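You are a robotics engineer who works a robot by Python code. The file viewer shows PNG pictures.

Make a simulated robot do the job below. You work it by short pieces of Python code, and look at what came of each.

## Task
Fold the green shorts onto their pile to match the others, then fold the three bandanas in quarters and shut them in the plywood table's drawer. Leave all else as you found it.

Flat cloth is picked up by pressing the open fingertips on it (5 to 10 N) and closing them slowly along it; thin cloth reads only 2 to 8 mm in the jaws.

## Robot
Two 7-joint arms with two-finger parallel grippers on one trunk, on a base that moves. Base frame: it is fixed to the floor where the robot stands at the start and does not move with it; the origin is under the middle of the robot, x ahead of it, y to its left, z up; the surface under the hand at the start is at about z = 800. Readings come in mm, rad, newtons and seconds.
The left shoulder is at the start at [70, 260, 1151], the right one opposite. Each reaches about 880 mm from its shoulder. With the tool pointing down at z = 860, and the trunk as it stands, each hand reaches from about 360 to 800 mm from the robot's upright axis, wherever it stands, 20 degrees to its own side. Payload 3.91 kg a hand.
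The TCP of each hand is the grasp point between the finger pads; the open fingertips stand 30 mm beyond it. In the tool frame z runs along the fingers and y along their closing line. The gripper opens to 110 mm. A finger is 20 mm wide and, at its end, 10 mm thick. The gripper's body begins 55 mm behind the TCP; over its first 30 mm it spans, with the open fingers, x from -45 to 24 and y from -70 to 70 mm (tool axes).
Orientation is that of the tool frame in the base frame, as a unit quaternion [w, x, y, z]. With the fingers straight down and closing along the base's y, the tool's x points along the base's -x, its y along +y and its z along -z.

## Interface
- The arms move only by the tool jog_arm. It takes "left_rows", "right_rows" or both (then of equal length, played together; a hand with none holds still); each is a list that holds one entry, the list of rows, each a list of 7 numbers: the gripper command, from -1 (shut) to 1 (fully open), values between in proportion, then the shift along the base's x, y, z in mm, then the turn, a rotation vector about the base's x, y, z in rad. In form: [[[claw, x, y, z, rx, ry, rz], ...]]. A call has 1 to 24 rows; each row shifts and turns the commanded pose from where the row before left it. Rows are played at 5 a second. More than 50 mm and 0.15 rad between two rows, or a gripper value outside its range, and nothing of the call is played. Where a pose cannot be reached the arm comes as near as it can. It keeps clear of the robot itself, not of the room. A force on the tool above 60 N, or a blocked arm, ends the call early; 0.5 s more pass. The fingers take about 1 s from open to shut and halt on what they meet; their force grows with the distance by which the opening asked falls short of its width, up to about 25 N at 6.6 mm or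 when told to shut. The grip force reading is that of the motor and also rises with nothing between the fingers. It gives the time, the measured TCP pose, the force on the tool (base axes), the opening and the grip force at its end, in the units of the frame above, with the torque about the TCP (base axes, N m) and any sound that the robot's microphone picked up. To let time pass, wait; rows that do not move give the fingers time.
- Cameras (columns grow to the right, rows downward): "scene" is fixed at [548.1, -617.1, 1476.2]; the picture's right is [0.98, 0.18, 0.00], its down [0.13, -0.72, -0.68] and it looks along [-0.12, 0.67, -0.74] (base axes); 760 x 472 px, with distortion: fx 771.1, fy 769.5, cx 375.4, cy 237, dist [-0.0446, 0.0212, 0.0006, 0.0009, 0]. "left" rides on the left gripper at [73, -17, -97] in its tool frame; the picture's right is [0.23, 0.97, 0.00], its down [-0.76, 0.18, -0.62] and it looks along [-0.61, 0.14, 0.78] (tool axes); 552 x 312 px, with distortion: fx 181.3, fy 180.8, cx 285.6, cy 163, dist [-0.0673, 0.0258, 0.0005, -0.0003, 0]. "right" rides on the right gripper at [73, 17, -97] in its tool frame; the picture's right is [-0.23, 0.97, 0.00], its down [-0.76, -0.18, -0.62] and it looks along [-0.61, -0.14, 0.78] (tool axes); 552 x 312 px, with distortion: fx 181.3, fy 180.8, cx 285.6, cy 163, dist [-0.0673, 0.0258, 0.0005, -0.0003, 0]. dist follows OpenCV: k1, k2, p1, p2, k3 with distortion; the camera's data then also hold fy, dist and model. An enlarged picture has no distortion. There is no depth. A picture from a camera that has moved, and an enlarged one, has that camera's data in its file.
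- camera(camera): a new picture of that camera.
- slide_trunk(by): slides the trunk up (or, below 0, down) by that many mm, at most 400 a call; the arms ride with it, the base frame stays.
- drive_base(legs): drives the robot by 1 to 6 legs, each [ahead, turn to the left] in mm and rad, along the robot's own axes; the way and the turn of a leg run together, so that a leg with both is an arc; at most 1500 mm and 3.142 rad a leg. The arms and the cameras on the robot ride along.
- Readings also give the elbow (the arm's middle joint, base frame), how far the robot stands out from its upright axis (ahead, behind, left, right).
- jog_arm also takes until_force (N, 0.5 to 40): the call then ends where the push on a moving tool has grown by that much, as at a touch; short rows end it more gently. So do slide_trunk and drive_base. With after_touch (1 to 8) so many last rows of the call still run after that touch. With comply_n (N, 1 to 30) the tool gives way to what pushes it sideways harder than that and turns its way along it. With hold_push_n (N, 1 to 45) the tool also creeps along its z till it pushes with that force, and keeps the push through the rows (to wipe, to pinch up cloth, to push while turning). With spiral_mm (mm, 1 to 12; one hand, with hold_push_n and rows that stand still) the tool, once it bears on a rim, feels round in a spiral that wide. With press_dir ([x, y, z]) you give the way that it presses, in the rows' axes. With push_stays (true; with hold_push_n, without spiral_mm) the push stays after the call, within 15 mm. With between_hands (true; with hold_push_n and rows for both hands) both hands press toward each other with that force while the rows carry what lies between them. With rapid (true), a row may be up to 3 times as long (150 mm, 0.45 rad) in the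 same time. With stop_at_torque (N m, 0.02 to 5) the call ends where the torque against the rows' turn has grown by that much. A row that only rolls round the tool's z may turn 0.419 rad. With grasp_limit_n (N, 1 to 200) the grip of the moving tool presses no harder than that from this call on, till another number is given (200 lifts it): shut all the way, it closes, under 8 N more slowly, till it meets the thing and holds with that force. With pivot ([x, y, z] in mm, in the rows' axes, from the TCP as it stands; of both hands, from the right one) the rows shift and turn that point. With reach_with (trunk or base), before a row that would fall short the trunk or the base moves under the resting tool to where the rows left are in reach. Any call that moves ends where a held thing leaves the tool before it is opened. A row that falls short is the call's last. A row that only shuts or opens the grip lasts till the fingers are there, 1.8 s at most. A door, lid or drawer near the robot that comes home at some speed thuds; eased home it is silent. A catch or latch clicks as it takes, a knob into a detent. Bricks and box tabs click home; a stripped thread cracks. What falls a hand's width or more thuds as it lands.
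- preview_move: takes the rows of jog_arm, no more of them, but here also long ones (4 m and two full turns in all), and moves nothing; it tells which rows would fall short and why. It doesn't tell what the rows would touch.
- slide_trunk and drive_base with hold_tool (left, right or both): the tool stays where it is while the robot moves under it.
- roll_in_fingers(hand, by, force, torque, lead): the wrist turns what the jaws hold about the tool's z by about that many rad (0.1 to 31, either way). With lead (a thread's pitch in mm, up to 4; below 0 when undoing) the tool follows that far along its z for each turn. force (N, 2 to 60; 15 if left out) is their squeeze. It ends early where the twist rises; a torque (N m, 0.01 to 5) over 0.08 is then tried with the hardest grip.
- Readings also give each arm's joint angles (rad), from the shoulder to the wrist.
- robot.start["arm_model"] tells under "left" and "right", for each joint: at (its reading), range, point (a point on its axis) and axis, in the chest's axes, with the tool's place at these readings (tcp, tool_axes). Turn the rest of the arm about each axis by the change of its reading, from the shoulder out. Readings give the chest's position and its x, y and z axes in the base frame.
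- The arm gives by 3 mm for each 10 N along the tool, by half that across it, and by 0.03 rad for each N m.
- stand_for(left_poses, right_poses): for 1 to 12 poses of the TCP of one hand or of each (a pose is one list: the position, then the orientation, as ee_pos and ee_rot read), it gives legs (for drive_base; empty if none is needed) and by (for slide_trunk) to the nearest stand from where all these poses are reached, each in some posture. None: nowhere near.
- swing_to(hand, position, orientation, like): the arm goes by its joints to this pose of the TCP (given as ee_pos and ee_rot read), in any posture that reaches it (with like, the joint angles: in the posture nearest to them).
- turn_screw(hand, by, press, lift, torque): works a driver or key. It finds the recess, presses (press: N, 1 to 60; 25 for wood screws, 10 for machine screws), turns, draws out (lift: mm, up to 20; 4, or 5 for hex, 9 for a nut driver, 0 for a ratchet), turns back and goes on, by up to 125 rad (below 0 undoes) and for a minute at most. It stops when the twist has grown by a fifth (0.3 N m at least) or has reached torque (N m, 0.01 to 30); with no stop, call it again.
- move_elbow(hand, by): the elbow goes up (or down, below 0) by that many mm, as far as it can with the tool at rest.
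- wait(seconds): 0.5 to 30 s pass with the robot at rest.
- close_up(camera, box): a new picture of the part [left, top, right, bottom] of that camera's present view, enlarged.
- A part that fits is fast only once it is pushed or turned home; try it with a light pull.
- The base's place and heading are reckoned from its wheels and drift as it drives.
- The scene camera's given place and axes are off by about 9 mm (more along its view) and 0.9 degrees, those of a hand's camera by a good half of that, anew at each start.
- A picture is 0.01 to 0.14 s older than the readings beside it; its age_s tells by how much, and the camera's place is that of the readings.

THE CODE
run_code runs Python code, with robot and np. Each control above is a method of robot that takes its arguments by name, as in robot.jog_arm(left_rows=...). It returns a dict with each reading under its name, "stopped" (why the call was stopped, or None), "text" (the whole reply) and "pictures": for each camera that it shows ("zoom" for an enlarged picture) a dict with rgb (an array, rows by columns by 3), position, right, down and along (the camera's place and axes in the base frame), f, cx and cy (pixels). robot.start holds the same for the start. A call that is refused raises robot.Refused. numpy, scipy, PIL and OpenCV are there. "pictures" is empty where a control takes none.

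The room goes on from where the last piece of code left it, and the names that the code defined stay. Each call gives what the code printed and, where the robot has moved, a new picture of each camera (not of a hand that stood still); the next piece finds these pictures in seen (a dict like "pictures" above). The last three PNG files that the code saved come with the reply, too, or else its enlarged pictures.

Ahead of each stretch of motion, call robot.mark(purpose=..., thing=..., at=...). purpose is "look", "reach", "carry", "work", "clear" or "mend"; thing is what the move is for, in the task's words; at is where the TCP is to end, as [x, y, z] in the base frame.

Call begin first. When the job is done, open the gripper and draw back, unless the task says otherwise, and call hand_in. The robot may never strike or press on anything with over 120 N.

Request:
begin()

```text
The code runs in /workdir/runs/start0.
clock: 0.0
left_ee_pos: [316.8, -11.6, 1042.4]
left_ee_rot: [0.0, 0.0, 1.0, 0.001]
left_force: [0.0, 0.0, 0.0]
left_torque: [0.0, 0.0, 0.0]
left_width: 110.0
left_gripper_force: 0.0
left_joint angles: [2.119, -0.031, -1.511, 2.164, -1.272, 0.468, -2.428]
left_elbow: [391.0, 217.0, 1349.0]
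right_ee_pos: [432.3, -401.0, 997.4]
right_ee_rot: [0.0, -0.001, 1.0, 0.0]
right_force: [0.0, 0.0, 0.0]
right_torque: [0.0, 0.0, 0.0]
right_width: 110.0
right_gripper_force: 0.0
right_joint angles: [2.347, 0.958, -2.274, 2.101, -1.332, 0.342, 2.601]
right_elbow: [253.0, -556.0, 1302.0]
trunk travel left (down, up): [-661.0, 279.0]
robot x, y, heading: [-2.0, 1.5, 0.002]
stands out: [480.0, 280.0, 320.0, 640.0]
chest position: [0.2, -0.2, 1150.6]
chest axes: [[1.0, 0.0, -0.0001], [0.0, 1.0, 0.0002], [0.0001, -0.0002, 1.0]]
at 0 s; pictures: scene, right, left
```

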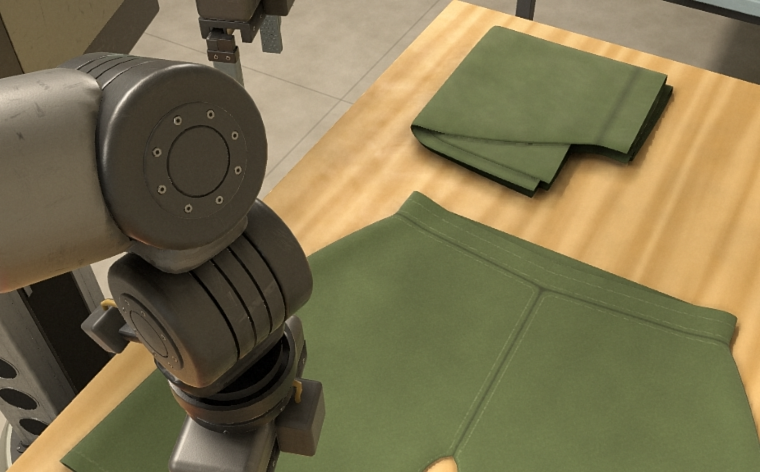

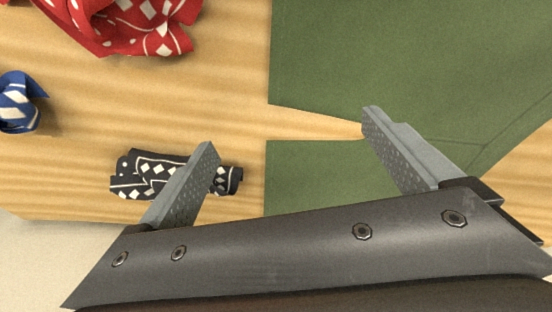

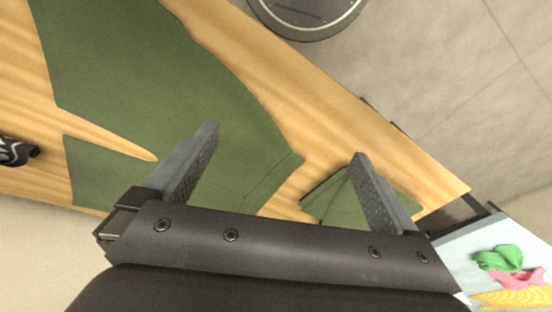

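```python
import json, numpy as np
from PIL import Image
s=robot.start
print(s.keys())
for k,v in s['pictures'].items():
    print(k,{kk:(vv if kk!='rgb' else vv.shape) for kk,vv in v.items()})
print(s['arm_model'])
print(s['text'])
```

```text
dict_keys(['stopped', 'text', 'clock', 'left_ee_pos', 'left_ee_rot', 'left_force', 'left_torque', 'left_width', 'left_gripper_force', 'left_joint angles', 'left_elbow', 'right_ee_pos', 'right_ee_rot', 'right_force', 'right_torque', 'right_width', 'right_gripper_force', 'right_joint angles', 'right_elbow', 'trunk travel left (down, up)', 'robot x, y, heading', 'stands out', 'chest position', 'chest axes', 'pictures', 'arm_model'])
scene {'position': array([ 548.1, -617.1, 1476.2]), 'right': array([0.9845, 0.1751, 0.    ]), 'down': array([ 0.1288, -0.724 , -0.6777]), 'along': array([-0.1187,  0.6672, -0.7353]), 'f': 771.1, 'cx': 375.4, 'cy': 237.0, 'fy': 769.5, 'dist': array([-0.0446,  0.0212,  0.0006,  0.0009,  0.    ]), 'model': 'radial', 'age_s': 0.069, 'rgb': (472, 760, 3)}
right {'position': array([ 359.7, -383.7, 1094.7]), 'right': array([ 2.252e-01,  9.743e-01, -9.000e-04]), 'down': array([ 0.7622, -0.1756,  0.623 ]), 'along': array([ 0.6068, -0.141 , -0.7822]), 'f': 181.3, 'cx': 285.6, 'cy': 163.0, 'fy': 180.8, 'dist': array([-0.0673,  0.0258,  0.0005, -0.0003,  0.    ]), 'model': 'radial', 'age_s': 0.038, 'rgb': (312, 552, 3)}
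left {'position': array([ 243.5,  -28.9, 1139.8]), 'right': array([-2.278e-01,  9.737e-01,  4.000e-04]), 'down': array([0.7612, 0.1778, 0.6236]), 'along': array([ 0.6073,  0.1423, -0.7817]), 'f': 181.3, 'cx': 285.6, 'cy': 163.0, 'fy': 180.8, 'dist': array([-0.0673,  0.0258,  0.0005, -0.0003,  0.    ]), 'model': 'radial', 'age_s': 0.039, 'rgb': (312, 552, 3)}
{'left': {'at': [2.11935, -0.03194, -1.51163, 2.16421, -1.27269, 0.46827, -2.4281], 'range': [[-1.15192, 2.96706], [-0.40143, 2.56563], [-2.56563, 2.56563], [0.03491, 2.51327], [-1.46608, 1.46608], [-2.00713, 2.00713], [-3.00197, 3.00197]], 'point': [[69.8, 188.0, 0.0], [69.8, 260.4, 0.0], [166.6, 256.8, 59.2], [390.7, 217.4, 198.4], [289.8, 11.5, 151.2], [316.3, -11.4, 82.1], [316.3, -11.3, 27.1]], 'axis': [[0.0, -1.0, 0.0002], [-0.5216, 0.0002, 0.8532], [-0.8527, 0.0318, -0.5214], [0.5191, -0.0593, -0.8527], [-0.6745, 0.5844, -0.4512], [0.6543, 0.7562, 0.0013], [-0.0008, -0.001, 1.0]], 'slides': [False, False, False, False, False, False, False], 'tcp': [316.4, -11.2, -107.9], 'tool_axes': [[-1.0, -0.0002, -0.0008], [-0.0002, 1.0, 0.001], [0.0008, 0.001, -1.0]]}, 'right': {'at': [2.34694, 0.95836, -2.27329, 2.10068, -1.33099, 0.34243, 2.59967], 'range': [[-1.15192, 2.96706], [-0.40143, 2.56563], [-2.56563, 2.56563], [0.03491, 2.51327], [-1.46608, 1.46608], [-2.00713, 2.00713], [-3.00197, 3.00197]], 'point': [[69.8, -187.5, 0.1], [69.8, -259.9, 0.1], [116.4, -352.8, 45.9], [252.9, -555.9, 151.9], [409.7, -387.1, 110.3], [432.0, -400.5, 37.3], [432.0, -400.5, -17.7]], 'axis': [[0.0, -1.0, 0.0002], [0.7006, -0.0002, -0.7135], [0.4101, -0.8182, 0.4029], [-0.1574, 0.3716, 0.9149], [0.8079, -0.4843, 0.3357], [0.5142, 0.8577, -0.0002], [-0.0002, -0.0001, -1.0]], 'slides': [False, False, False, False, False, False, False],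 'tcp': [432.0, -400.5, -152.7], 'tool_axes': [[-1.0, -0.0018, 0.0002], [-0.0018, 1.0, -0.0001], [-0.0002, -0.0001, -1.0]]}}
clock: 0.0
left_ee_pos: [316.8, -11.6, 1042.4]
left_ee_rot: [0.0, 0.0, 1.0, 0.001]
left_force: [0.0, 0.0, 0.0]
left_torque: [0.0, 0.0, 0.0]
left_width: 110.0
left_gripper_force: 0.0
left_joint angles: [2.119, -0.031, -1.511, 2.164, -1.272, 0.468, -2.428]
left_elbow: [391.0, 217.0, 1349.0]
right_ee_pos: [432.3, -401.0, 997.4]
right_ee_rot: [0.0, -0.001, 1.0, 0.0]
right_force: [0.0, 0.0, 0.0]
right_torque: [0.0, 0.0, 0.0]
right_width: 110.0
right_gripper_force: 0.0
right_joint angles: [2.347, 0.958, -2.274, 2.101, -1.332, 0.342, 2.601]
right_elbow: [253.0, -556.0, 1302.0]
trunk travel left (down, up): [-661.0, 279.0]
robot x, y, heading: [-2.0, 1.5, 0.002]
stands out: [480.0, 280.0, 320.0, 640.0]
chest position: [0.2, -0.2, 1150.6]
chest axes: [[1.0, 0.0, -0.0001], [0.0, 1.0, 0.0002], [0.0001, -0.0002, 1.0]]
at 0 s; pictures: none, as the robot has not moved
```

```python
import cv2
from PIL import Image, ImageDraw
def camR(p): return np.array([p['right'],p['down'],p['along']],float)
def camK(p): return np.array([[p['f'],0,p['cx']],[0,p.get('fy',p['f']),p['cy']],[0,0,1.]])
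def camD(p):
    d=p.get('dist',None)
    return np.zeros(5) if d is None else np.array(d,float)
def ray(p,u,v):
    n=cv2.undistortPoints(np.array([[[u,v]]],float),camK(p),camD(p))[0,0]
    d=camR(p).T@np.array([n[0],n[1],1.]); return d/np.linalg.norm(d)
def unp(p,u,v,z=800):
    d=ray(p,u,v); o=np.array(p['position'],float); return o+d*(z-o[2])/d[2]
def proj(p,P):
    P=np.atleast_2d(np.array(P,float)); c=(P-np.array(p['position']))@camR(p).T
    x=c[:,0]/c[:,2]; y=c[:,1]/c[:,2]; k1,k2,p1,p2,k3=camD(p); r2=x*x+y*y
    g=1+k1*r2+k2*r2**2+k3*r2**3
    xd=x*g+2*p1*x*y+p2*(r2+2*x*x); yd=y*g+p1*(r2+2*y*y)+2*p2*x*y
    K=camK(p); uv=np.stack([K[0,0]*xd+K[0,2],K[1,1]*yd+K[1,2]],1)
    uv[c[:,2]<=1]=-1e4
    return uv
def tri(obs):
    A=np.zeros((3,3));b=np.zeros(3)
    for p,u,v in obs:
        d=ray(p,u,v);M=np.eye(3)-np.outer(d,d);A+=M;b+=M@np.array(p['position'],float)
    X=np.linalg.solve(A,b)
    return X,[float(np.linalg.norm(np.cross(X-np.array(p['position']),ray(p,u,v)))) for p,u,v in obs]
def ortho(p,x0,x1,y0,y1,z=800,s=1.0,grid=100,name=None):
    # picture: up = +x, left = +y
    H=int((x1-x0)*s);W=int((y1-y0)*s)
    X,Y=np.meshgrid(x1-(np.arange(H)+.5)/s,y1-(np.arange(W)+.5)/s,indexing='ij')
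    uv=proj(p,np.stack([X.ravel(),Y.ravel(),np.full(X.size,z)],1)).astype(np.float32)
    im=cv2.remap(np.ascontiguousarray(p['rgb']).astype(np.uint8),uv[:,0].reshape(H,W),uv[:,1].reshape(H,W),cv2.INTER_CUBIC)
    if grid:
        ov=im.copy()
        for x in range(int(np.ceil(x0/grid)*grid),int(x1)+1,grid):
            r=int((x1-x)*s);cv2.line(ov,(0,r),(W,r),(0,255,255),1)
        for y in range(int(np.ceil(y0/grid)*grid),int(y1)+1,grid):
            c=int((y1-y)*s);cv2.line(ov,(c,0),(c,H),(0,255,255),1)
        im=cv2.addWeighted(ov,.35,im,.65,0)
        for x in range(int(np.ceil(x0/grid)*grid),int(x1)+1,grid):
            cv2.putText(im,str(x),(2,int((x1-x)*s)-2),0,.42,(255,255,255),1,cv2.LINE_AA)
        for y in range(int(np.ceil(y0/grid)*grid),int(y1)+1,grid):
            cv2.putText(im,str(y),(int((y1-y)*s)+2,12),0,.42,(255,255,255),1,cv2.LINE_AA)
    if name: Image.fromarray(im).save(name)
    return im
def up(p,name,k=2):
    im=Image.fromarray(np.array(p['rgb']).astype(np.uint8)); im.resize((im.width*k,im.height*k),Image.LANCZOS).save(name)
P0=robot.start['pictures']
ortho(P0['scene'],-100,1200,-900,700,s=.7,name='a.png')
ortho(P0['right'],-100,1200,-1300,400,s=.7,name='b.png')
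ortho(P0['left'],-100,1200,-900,900,s=.7,name='c.png')
```

```text
at 0 s; pictures: a.png, b.png, c.png
```

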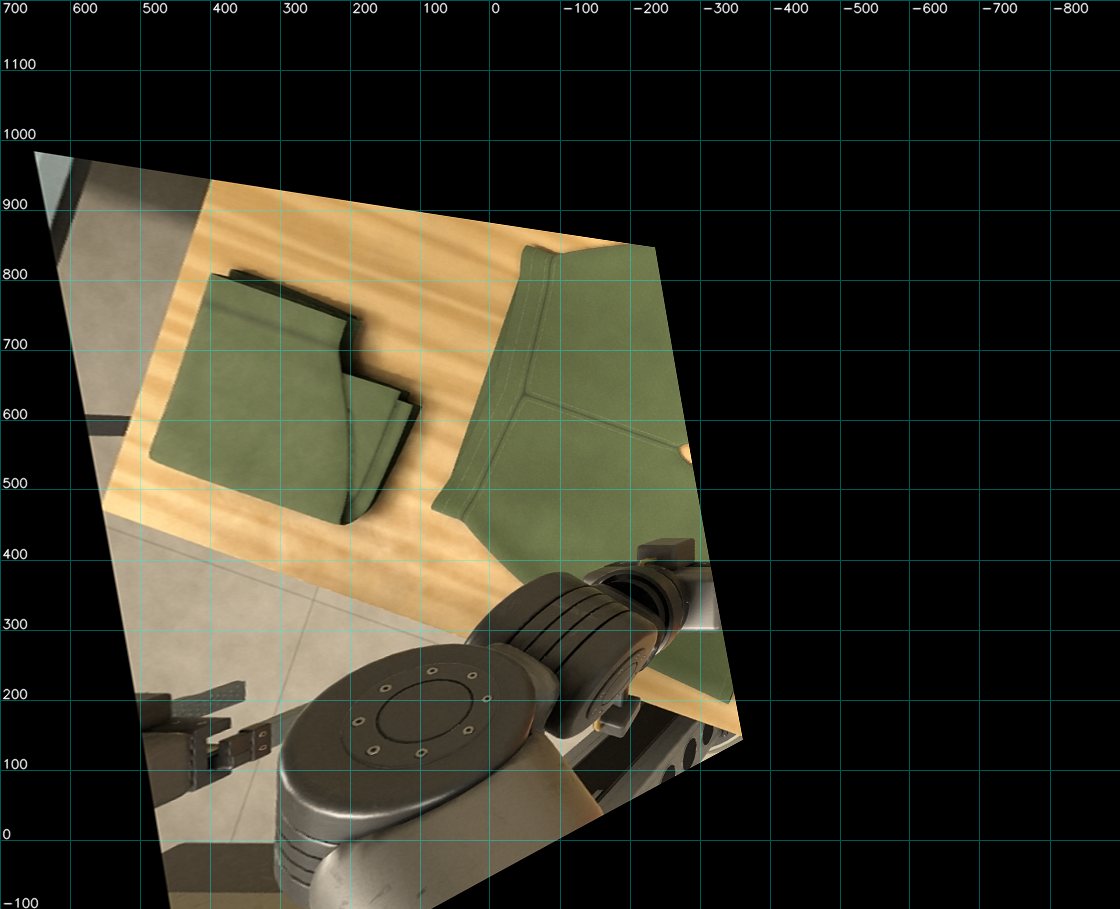

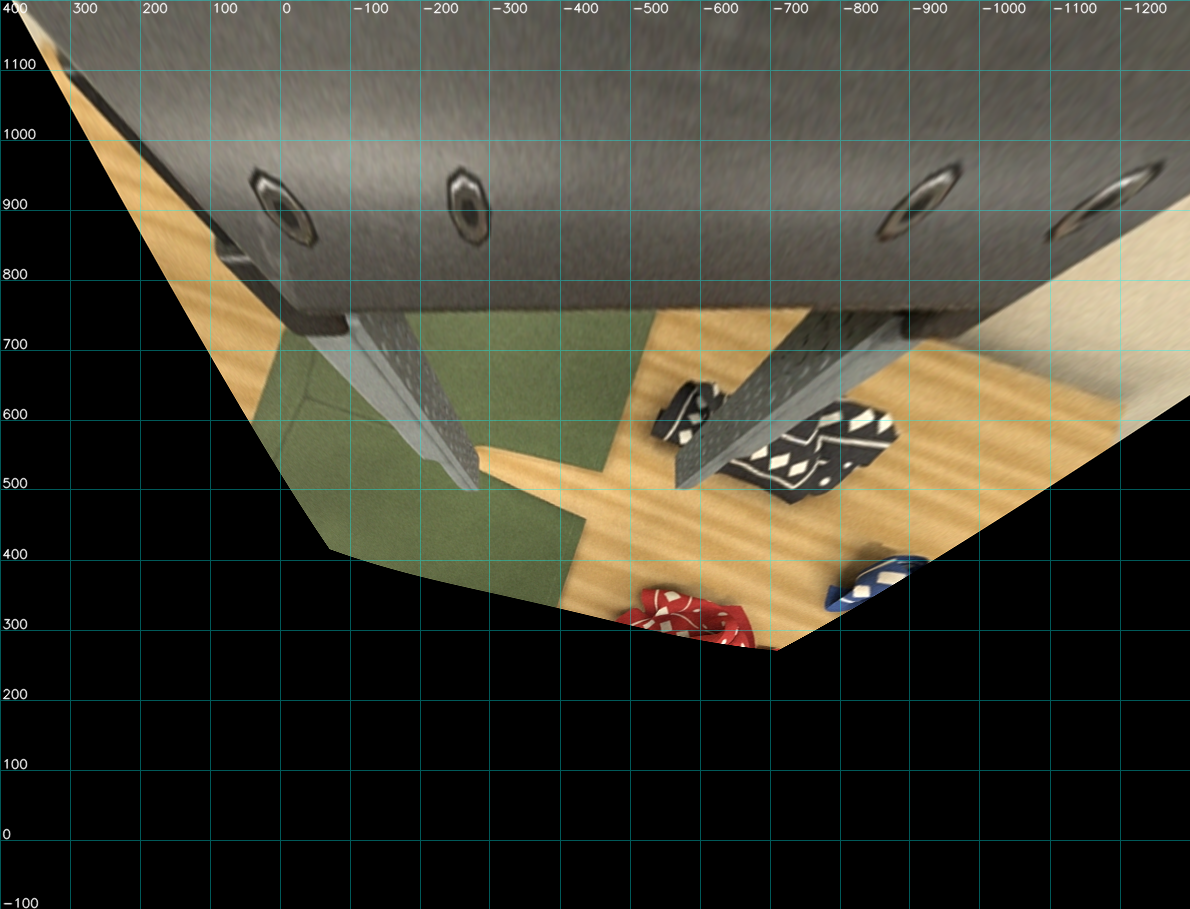

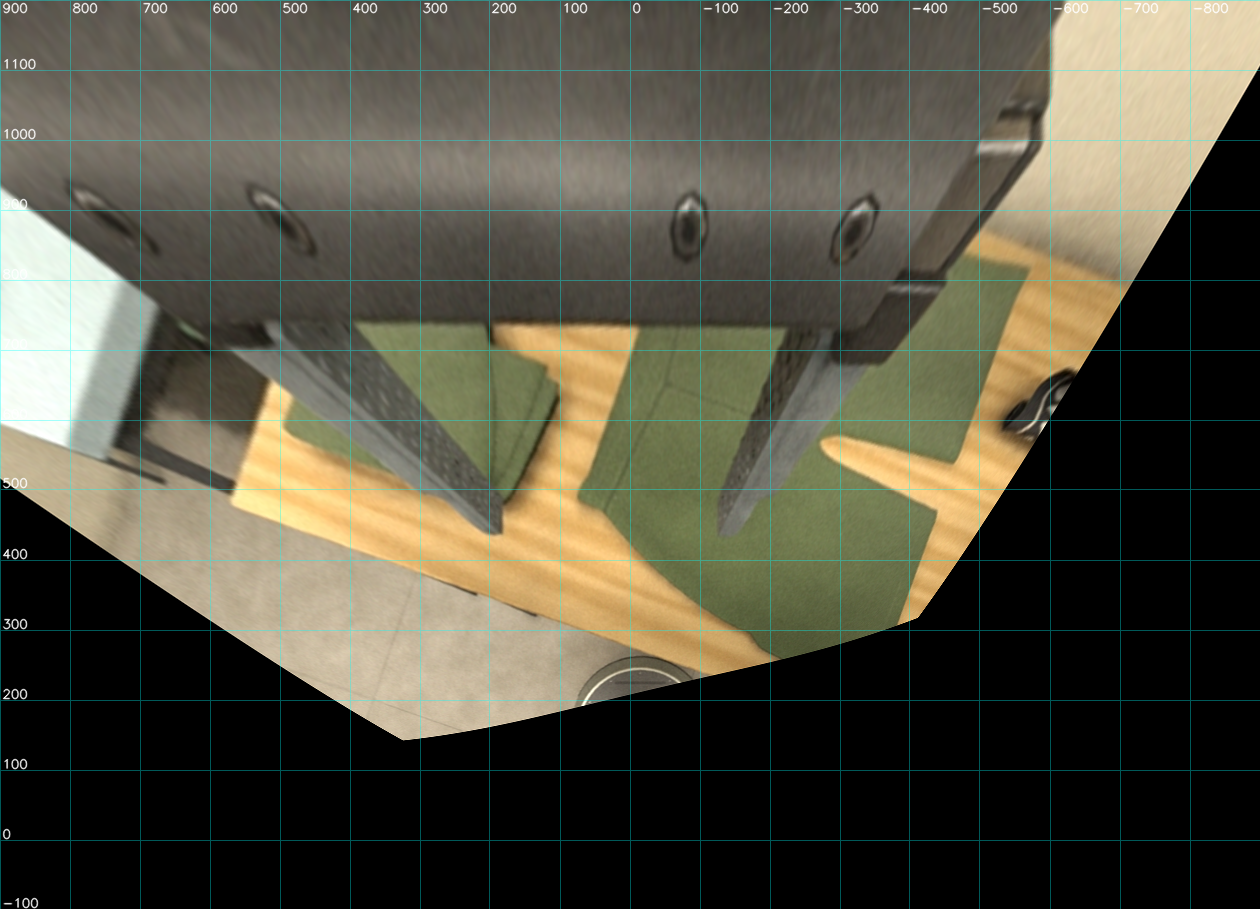

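```python
def zoom(cam,box,name=None):
    r=robot.close_up(camera=cam,box=list(box)); p=r['pictures']['zoom']
    if name: Image.fromarray(np.array(p['rgb']).astype(np.uint8)).save(name)
    return p
z1=zoom('scene',[390,10,700,210],'a.png')
z2=zoom('left',[276,60,552,312],'b.png')
z3=zoom('right',[0,0,276,230],'c.png')
for z in (z1,z2,z3): print({k:(v if k!='rgb' else v.shape) for k,v in z.items()})
```

```text
{'position': array([ 548.1, -617.1, 1476.2]), 'right': array([0.9845, 0.1751, 0.    ]), 'down': array([ 0.1288, -0.724 , -0.6777]), 'along': array([-0.1187,  0.6672, -0.7353]), 'f': 1796.1, 'cx': -18.7, 'cy': 535.4, 'age_s': 0.069, 'rgb': (473, 760, 3)}
{'position': array([ 243.5,  -28.9, 1139.8]), 'right': array([-2.278e-01,  9.737e-01,  4.000e-04]), 'down': array([0.7612, 0.1778, 0.6236]), 'along': array([ 0.6073,  0.1423, -0.7817]), 'f': 216.1, 'cx': 191.5, 'cy': 128.4, 'age_s': 0.039, 'rgb': (315, 552, 3)}
{'position': array([ 359.7, -383.7, 1094.7]), 'right': array([ 2.252e-01,  9.743e-01, -9.000e-04]), 'down': array([ 0.7622, -0.1756,  0.623 ]), 'along': array([ 0.6068, -0.141 , -0.7822]), 'f': 237.1, 'cx': 395.2, 'cy': 223.2, 'age_s': 0.038, 'rgb': (315, 552, 3)}
at 0 s; pictures: a.png, b.png, c.png
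```

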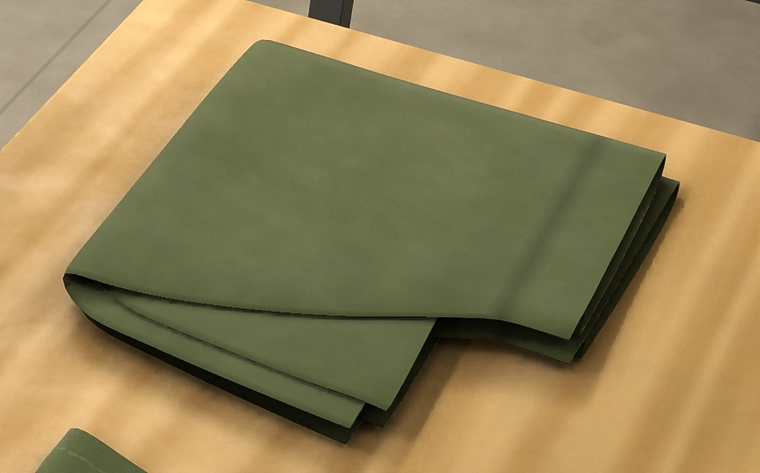

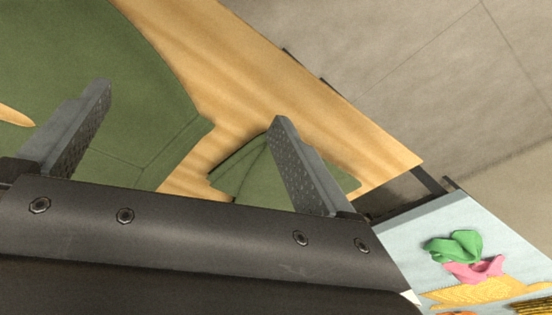

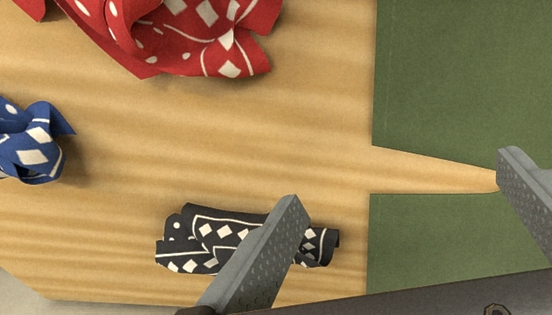

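```python
z1=zoom('scene',[400,105,530,190],'a.png')
z2=zoom('scene',[490,120,620,205],'b.png')
z3=zoom('scene',[570,60,720,175],'c.png')
```

```text
at 0 s; pictures: a.png, b.png, c.png
```

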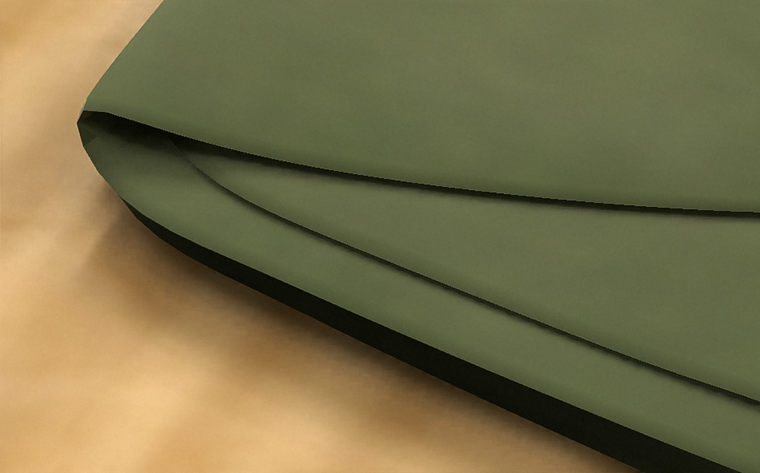

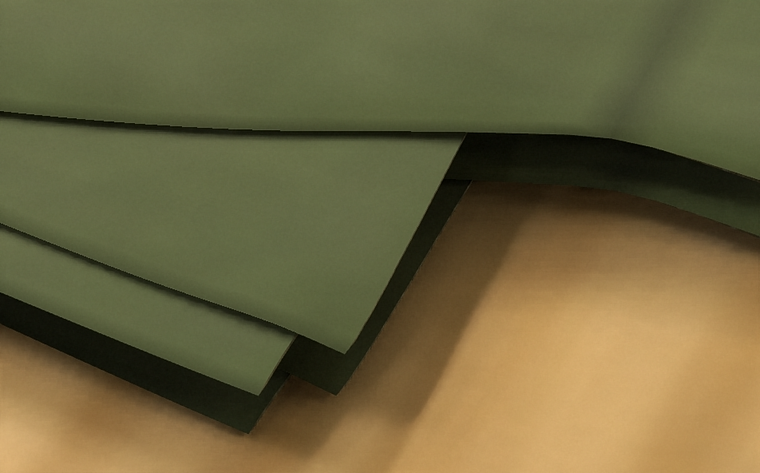

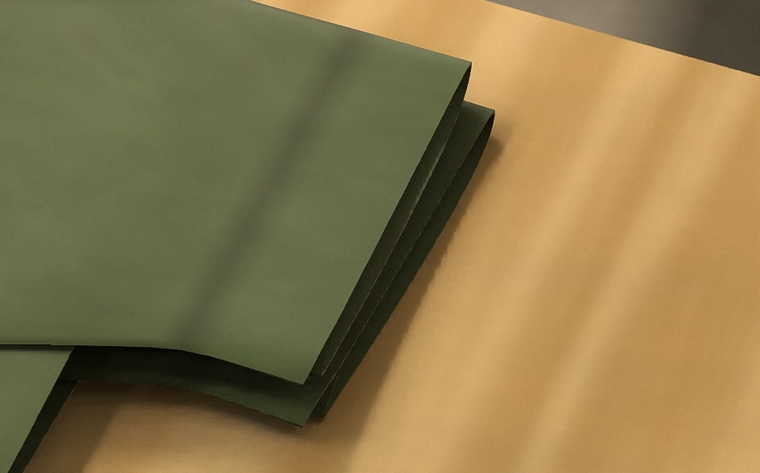

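```python
z1=zoom('scene',[560,250,760,400],'a.png')
z2=zoom('left',[330,70,440,150],'b.png')
z3=zoom('scene',[0,280,260,472],'c.png')
```

```text
at 0 s; pictures: a.png, b.png, c.png
```

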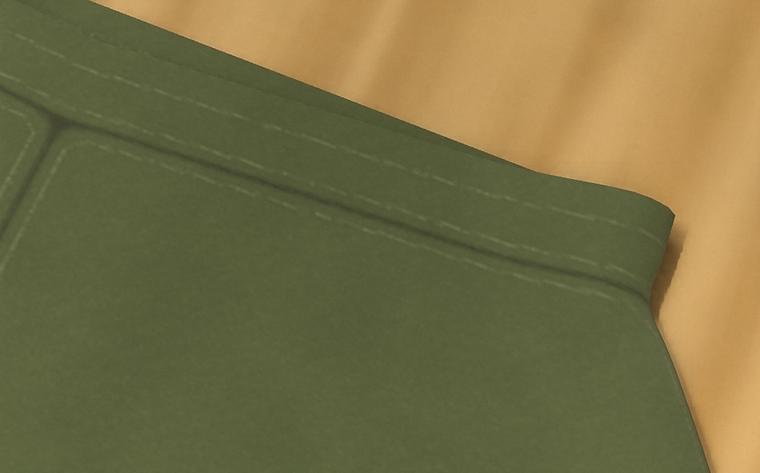

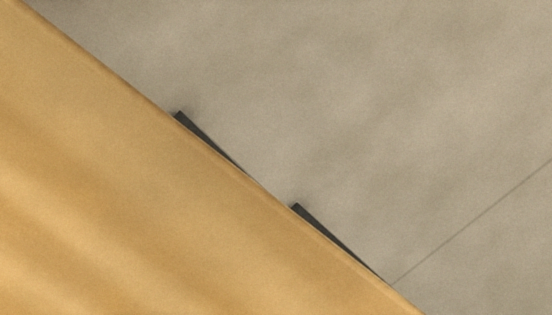

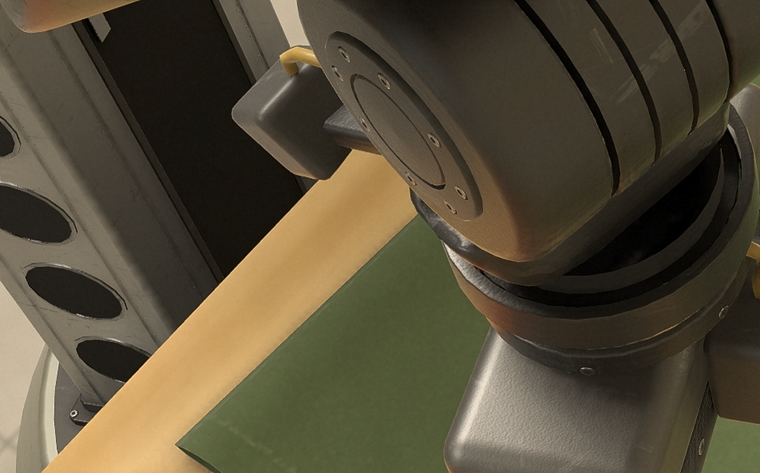

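```python
up(P0['scene'],'a.png',2); up(P0['left'],'b.png',3); up(P0['right'],'c.png',3)
```

```text
at 0 s; pictures: a.png, b.png, c.png
```

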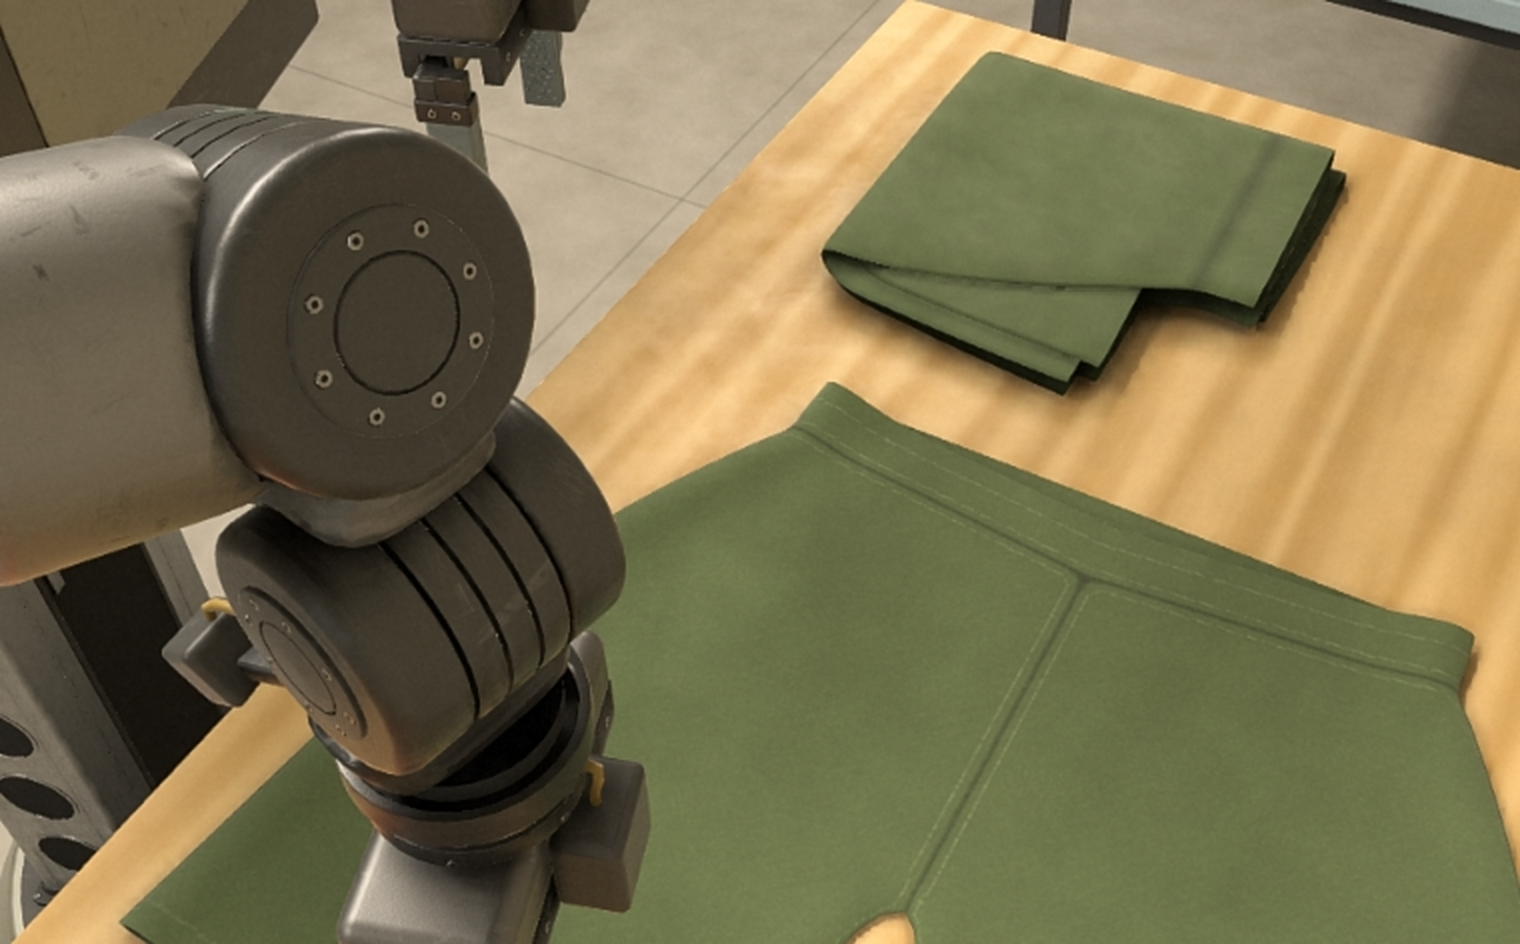

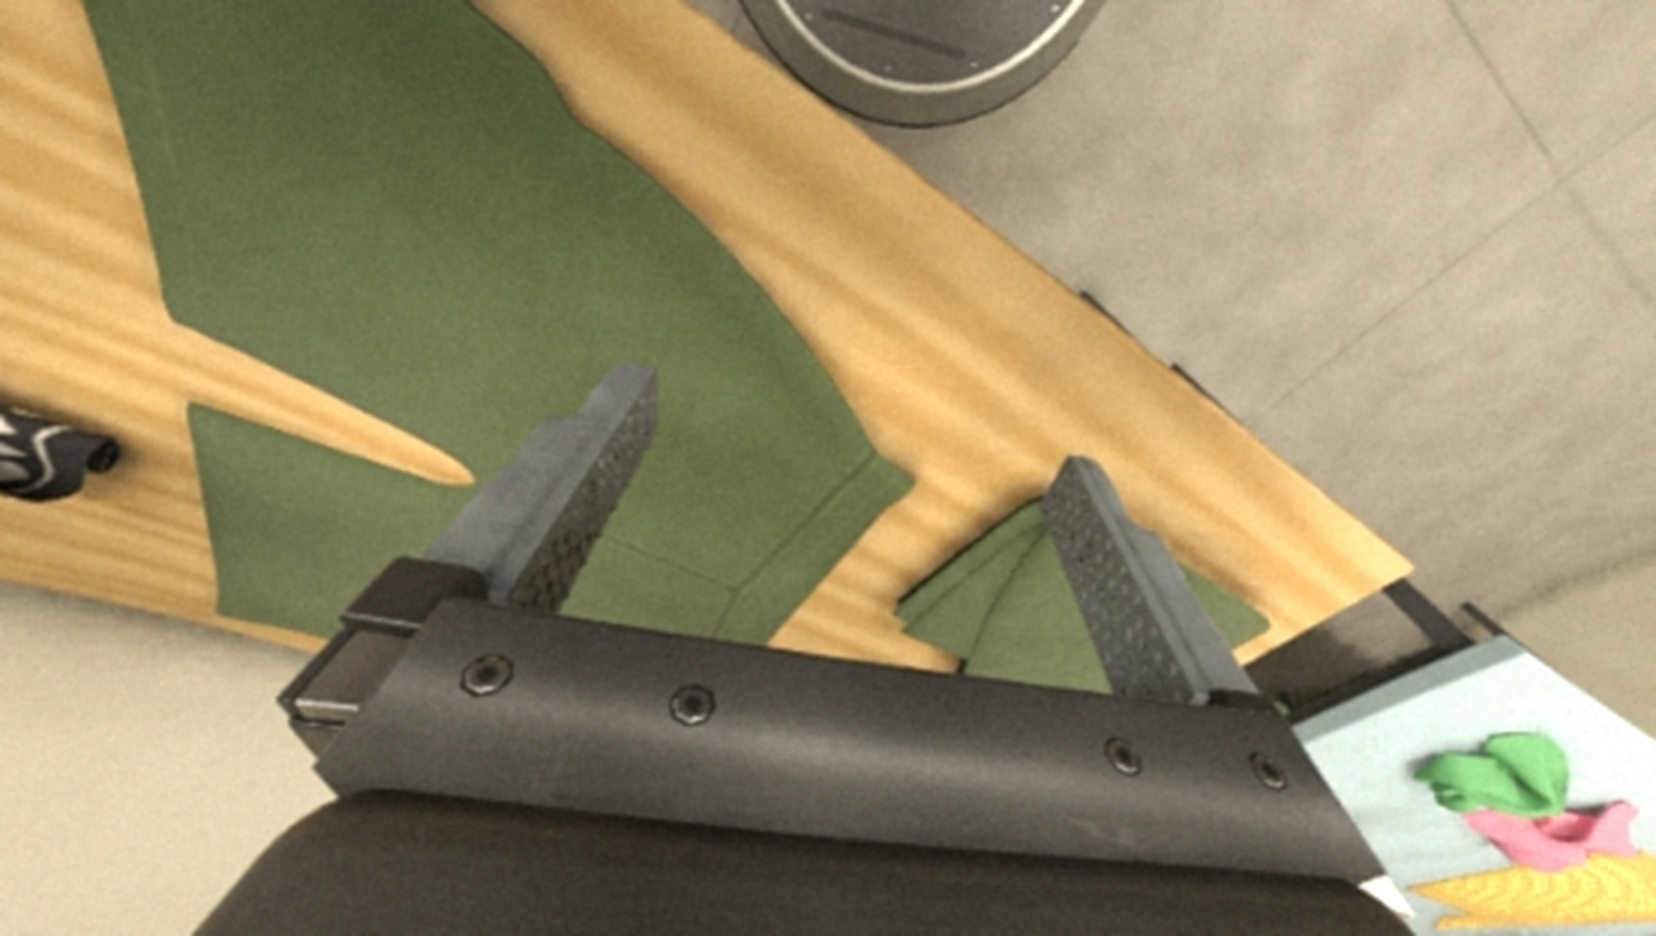

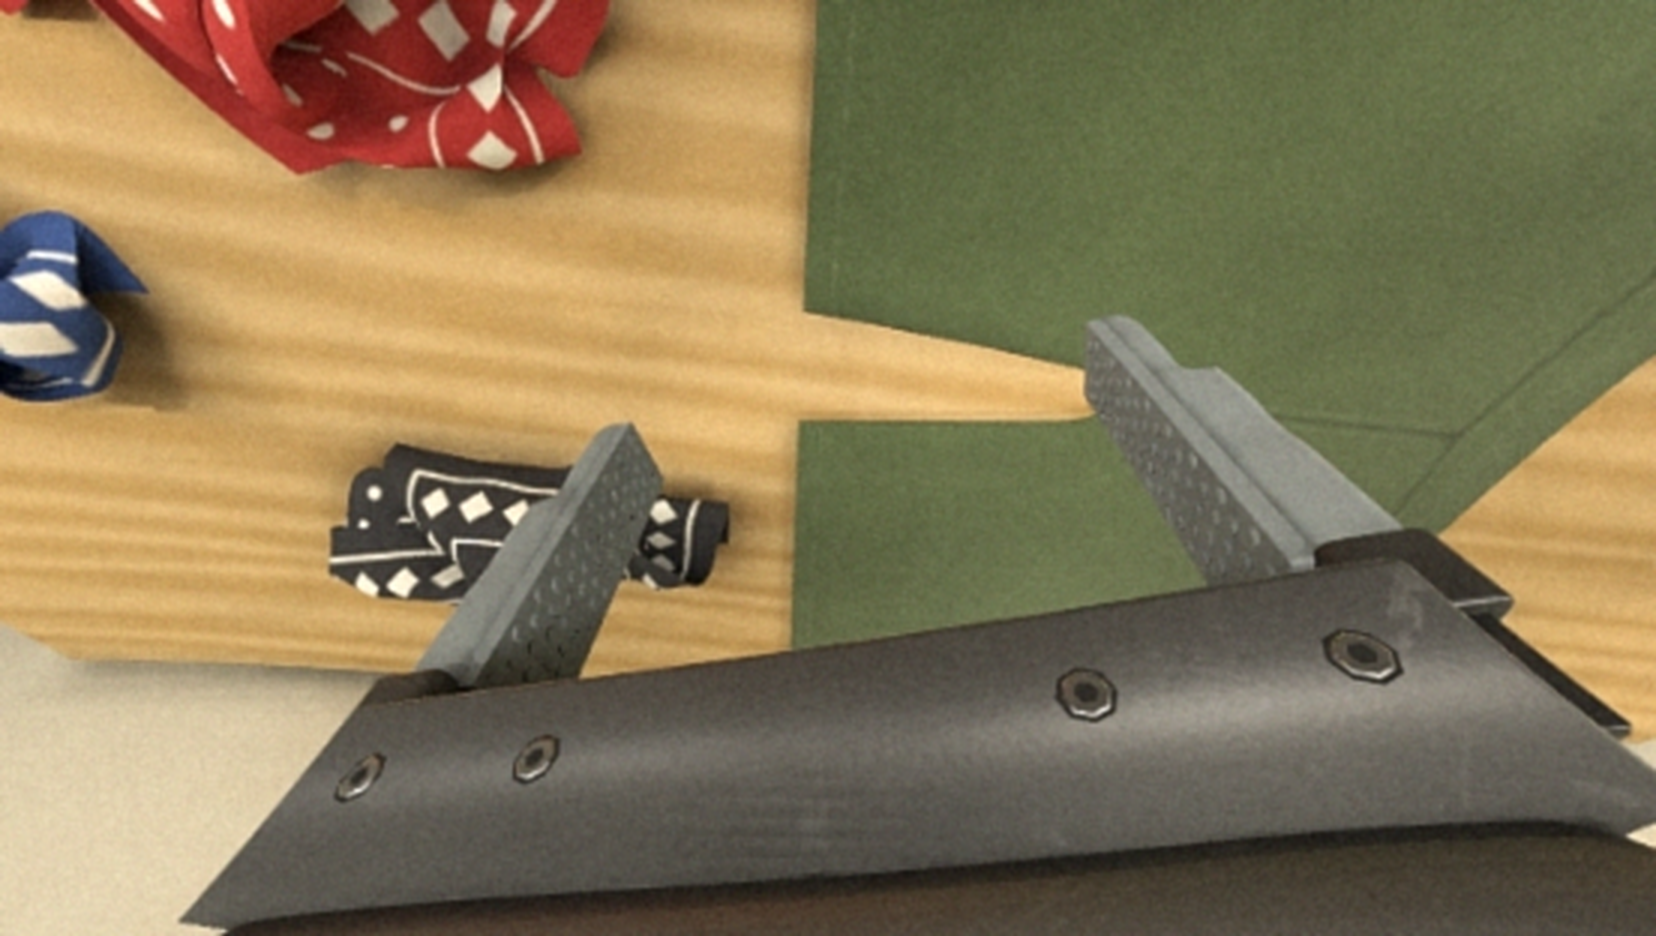

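```python
def px(u,v,k): return ((u+.5)/k-.5,(v+.5)/k-.5)
S,L,R=P0['scene'],P0['left'],P0['right']
pts={
 'tab corner':[(S,*px(910,0,2)),(L,*px(1414,568,3))],
 'waist near':[(S,*px(832,383,2)),(L,*px(914,482,3))],
 'seam top':[(S,*px(1084,582,2)),(L,*px(736,590,3)),(R,*px(1458,436,3))],
 'crotch':[(S,*px(903,912,2)),(L,*px(474,480,3))],
 'hem near in':[(L,*px(172,319,3)),(R,*px(805,310,3))],
 'hem far in':[(L,*px(188,403,3)),(R,*px(799,421,3))],
 'pile fold left':[(S,*px(992,52,2)),(L,*px(1270,623,3))],
}
for k,o in pts.items():
    X,e=tri(o); print(k,X.round(0),np.round(e,1),[unp(*a,z=800)[:2].round(0) for a in o])
e1=[unp(L,*px(*q,3)) for q in [(1414,568),(1084,296),(700,12)]]
e2=[unp(S,*px(*q,2)) for q in [(908,2),(530,398),(14,943)]]
e3=[unp(L,*px(*q,3)) for q in [(0,578),(310,648)]]
e4=[unp(R,*px(*q,3)) for q in [(75,658),(390,675)]]
for e in (e1,e2,e3,e4):
    d=e[0]-e[-1]; print(np.round(e,0),np.degrees(np.arctan2(d[1],d[0])))
print('far hem out',unp(L,*px(218,613,3)),'near hem out',unp(S,*px(121,922,2)),'far waist',unp(S,*px(1473,635,2),z=810))
```

```text
tab corner [475. 555. 803.] [3.8 3.8] [array([475., 554.]), array([479., 569.])]
waist near [477.  69. 815.] [1.2 1.2] [array([475.,  83.]), array([489.,  74.])]
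seam top [633. -50. 808.] [7.5 5.4 9. ] [array([637., -52.]), array([651., -51.]), array([633., -35.])]
crotch [ 561. -270.  805.] [2.5 2.5] [array([ 559., -269.]), array([ 568., -272.])]
hem near in [ 462. -435.  803.] [4.9 4.9] [array([ 469., -439.]), array([ 458., -437.])]
hem far in [ 530. -459.  803.] [5.3 5.3] [array([ 539., -464.]), array([ 526., -460.])]
pile fold left [548. 437. 832.] [2. 2.] [array([548., 486.]), array([582., 490.])]
[[ 479.  569.  800.]
 [ 322.  136.  800.]
 [ 238. -108.  800.]] 70.34292130703874
[[ 474.  550.  800.]
 [ 291.   36.  800.]
 [ 150. -360.  800.]] 70.41930469998401
[[ 787. -712.  800.]
 [ 861. -503.  800.]] -109.56155625928726
[[  620. -1203.   800.]
 [  715.  -949.   800.]] -110.5030332352645
far hem out [ 813.80816188 -569.17444963  800.        ] near hem out [ 195.12437466 -340.48651856  800.        ] far waist [844.80726362 -60.53219327 810.        ]
at 0 s; pictures: none, as the robot has not moved
```

```python
from scipy.spatial.transform import Rotation as Rot
from scipy.optimize import least_squares
TH=np.radians(-19.6)
RT=Rot.from_euler('z',TH).as_matrix()   # table -> base
def B(u,v,z): return RT@np.array([u,v,z],float)
def T(p): return np.array(p,float)@RT
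def unt(p,u,v,z=800): return T(unp(p,u,v,z))
def orthoT(p,u0,u1,v0,v1,z=800,s=1.0,grid=100,name=None):
    q=dict(p); 
    for k in ('position','right','down','along'): q[k]=T(p[k])
    return ortho(q,u0,u1,v0,v1,z,s,grid,name)
orthoT(S,200,1050,-400,800,s=1,name='a.png')
orthoT(L,200,1050,-500,900,s=1,name='b.png')
for k,o in pts.items():
    X,e=tri(o); print(k,T(X).round(0))
for n,q in dict(farhem=unp(L,*px(218,613,3),803),nearhem=unp(S,*px(121,922,2),803),farwaist=unp(S,*px(1473,635,2),z=815)).items(): print(n,T(q).round(0))
for e in (e1,e2,e3,e4): print(T(e).round(0))
AM=robot.start['arm_model']
def fk(h,q):
    m=AM[h]; Rm=np.eye(3); t=np.zeros(3); P=[];A=[]
    for i in range(7):
        a=np.array(m['axis'][i]);a=a/np.linalg.norm(a);p=np.array(m['point'][i])
        P.append(Rm@p+t);A.append(Rm@a)
        r=Rot.from_rotvec(a*(q[i]-m['at'][i])).as_matrix()
        t=Rm@(p-r@p)+t; Rm=Rm@r
    return Rm@np.array(m['tcp'])+t, Rm@np.array(m['tool_axes']).T, np.array(P), np.array(A)
for h in ('left','right'):
    x,Rm,P,A=fk(h,np.zeros(7)); print(h,x.round(0),P.round(0),A.round(2),Rm.round(2))
```

```text
tab corner [261. 682. 803.]
waist near [427. 225. 815.]
seam top [613. 165. 808.]
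crotch [619. -66. 805.]
hem near in [ 581. -255.  803.]
hem far in [ 653. -254.  803.]
pile fold left [370. 595. 832.]
farhem [ 951. -260.  803.]
nearhem [ 300. -256.  803.]
farwaist [815. 222. 815.]
[[261. 697. 800.]
 [258. 236. 800.]
 [260. -22. 800.]]
[[ 262.  677.  800.]
 [ 262.  132.  800.]
 [ 262. -289.  800.]]
[[ 981. -407.  800.]
 [ 980. -185.  800.]]
[[ 988. -925.  800.]
 [ 992. -654.  800.]]
left [  70.  260. -878.] [[  70.  188.    0.]
 [  70.  260.   -0.]
 [  70.  260. -114.]
 [ 101.  260. -378.]
 [  70.  260. -611.]
 [  70.  260. -688.]
 [  70.  260. -743.]] [[ 0. -1.  0.]
 [ 1.  0.  0.]
 [-0.  0.  1.]
 [ 0. -1.  0.]
 [ 1.  0.  0.]
 [ 0. -1.  0.]
 [-0.  0.  1.]] [[-1. -0.  0.]
 [-0.  1. -0.]
 [-0. -0. -1.]]
right [  70. -260. -878.] [[  70. -188.    0.]
 [  70. -260.    0.]
 [  70. -260. -113.]
 [ 101. -260. -378.]
 [  70. -260. -610.]
 [  70. -260. -688.]
 [  70. -260. -743.]] [[ 0. -1.  0.]
 [-1. -0. -0.]
 [ 0. -0. -1.]
 [ 0. -1.  0.]
 [-1. -0. -0.]
 [ 0. -1.  0.]
 [ 0. -0. -1.]] [[-1. -0.  0.]
 [-0.  1. -0.]
 [-0. -0. -1.]]
at 0 s; pictures: a.png, b.png
```

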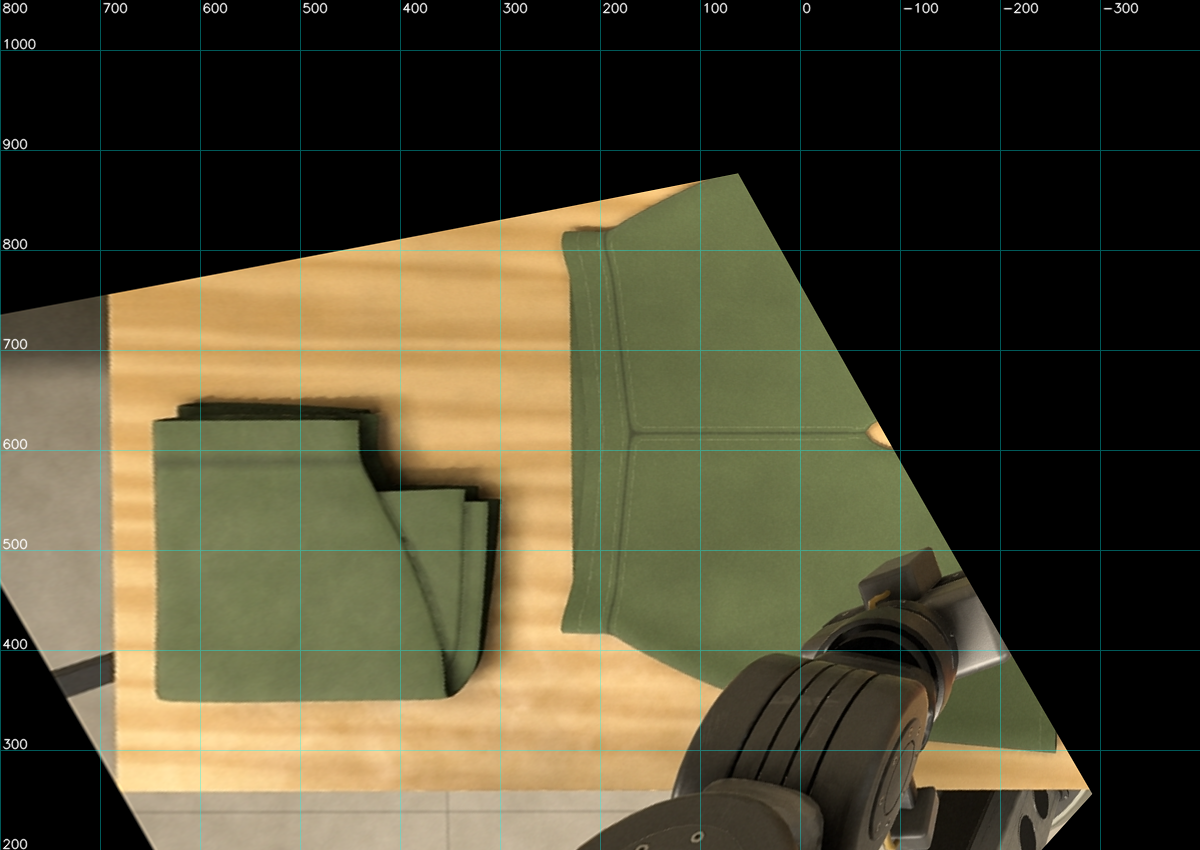

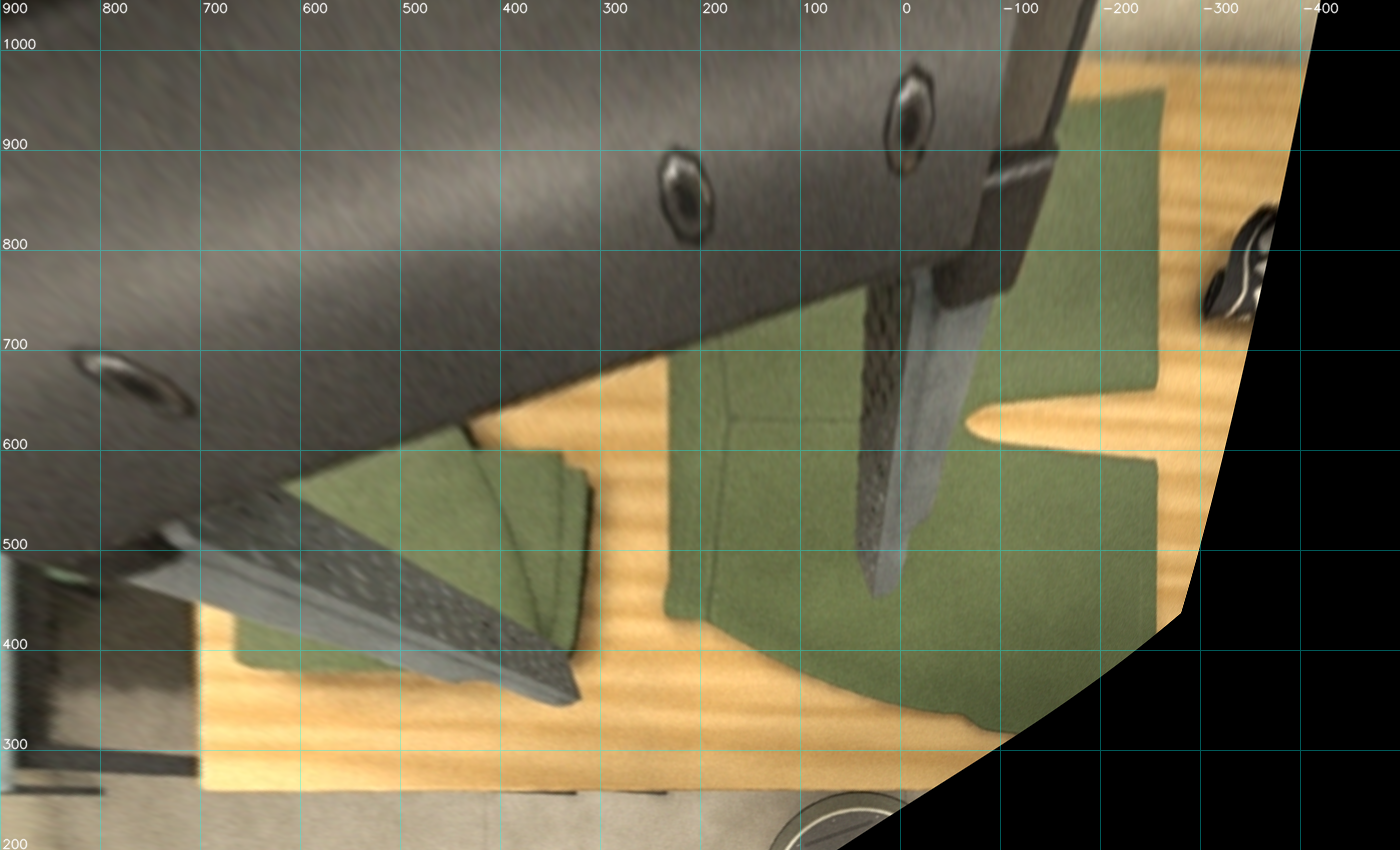

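```python
z=zoom('scene',[0,250,200,472],'a.png')
z2=zoom('scene',[0,0,200,130],'b.png')
z3=zoom('left',[230,0,380,60],'c.png')
for zz in (150,200,250,300,350,400):
    print(zz,unp(S,22,450,zz).round(0), unp(L,*px(915,95,3),zz).round(0),unp(L,*px(915,127,3),zz).round(0),unp(L,*px(780,2,3),zz).round(0),unp(L,*px(1083,2,3),zz).round(0))
# column edges as vertical planes: give x at y=+-
for q in [(76,395),(30,290),(72,272),(103,345),(110,345),(88,266)]:
    d=ray(S,*q); o=S['position']
    print(q,[ (y,(o+d*(y-o[1])/d[1]).round(0).tolist()) for y in (-120,-80,0,80,120)])
```

```text
150 [-225.  -68.  150.] [252.  62. 150.] [291.  74. 150.] [ 191. -152.  150.] [ 93. 258. 150.]
200 [-196.  -88.  200.] [251.  57. 200.] [289.  68. 200.] [ 193. -145.  200.] [101. 244. 200.]
250 [-167. -109.  250.] [251.  53. 250.] [287.  63. 250.] [ 196. -139.  250.] [108. 229. 250.]
300 [-138. -130.  300.] [250.  48. 300.] [284.  58. 300.] [ 199. -133.  300.] [116. 215. 300.]
350 [-109. -150.  350.] [250.  43. 350.] [282.  53. 350.] [ 201. -127.  350.] [123. 200. 350.]
400 [ -80. -171.  400.] [250.  39. 400.] [279.  48. 400.] [ 204. -121.  400.] [131. 186. 400.]
(76, 395) [(-120, [19.0, -120.0, 506.0]), (-80, [-24.0, -80.0, 428.0]), (0, [-109.0, 0.0, 272.0]), (80, [-194.0, 80.0, 116.0]), (120, [-237.0, 120.0, 38.0])]
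(30, 290) [(-120, [35.0, -120.0, 753.0]), (-80, [-6.0, -80.0, 695.0]), (0, [-89.0, 0.0, 578.0]), (80, [-171.0, 80.0, 462.0]), (120, [-213.0, 120.0, 404.0])]
(72, 272) [(-120, [105.0, -120.0, 802.0]), (-80, [70.0, -80.0, 747.0]), (0, [-2.0, 0.0, 639.0]), (80, [-73.0, 80.0, 530.0]), (120, [-109.0, 120.0, 476.0])]
(103, 345) [(-120, [102.0, -120.0, 654.0]), (-80, [67.0, -80.0, 588.0]), (0, [-5.0, 0.0, 456.0]), (80, [-77.0, 80.0, 324.0]), (120, [-113.0, 120.0, 258.0])]
(110, 345) [(-120, [113.0, -120.0, 657.0]), (-80, [78.0, -80.0, 591.0]), (0, [8.0, 0.0, 459.0]), (80, [-62.0, 80.0, 328.0]), (120, [-97.0, 120.0, 262.0])]
(88, 266) [(-120, [130.0, -120.0, 817.0]), (-80, [96.0, -80.0, 764.0]), (0, [29.0, 0.0, 658.0]), (80, [-39.0, 80.0, 552.0]), (120, [-72.0, 120.0, 499.0])]
at 0 s; pictures: a.png, b.png, c.png
```

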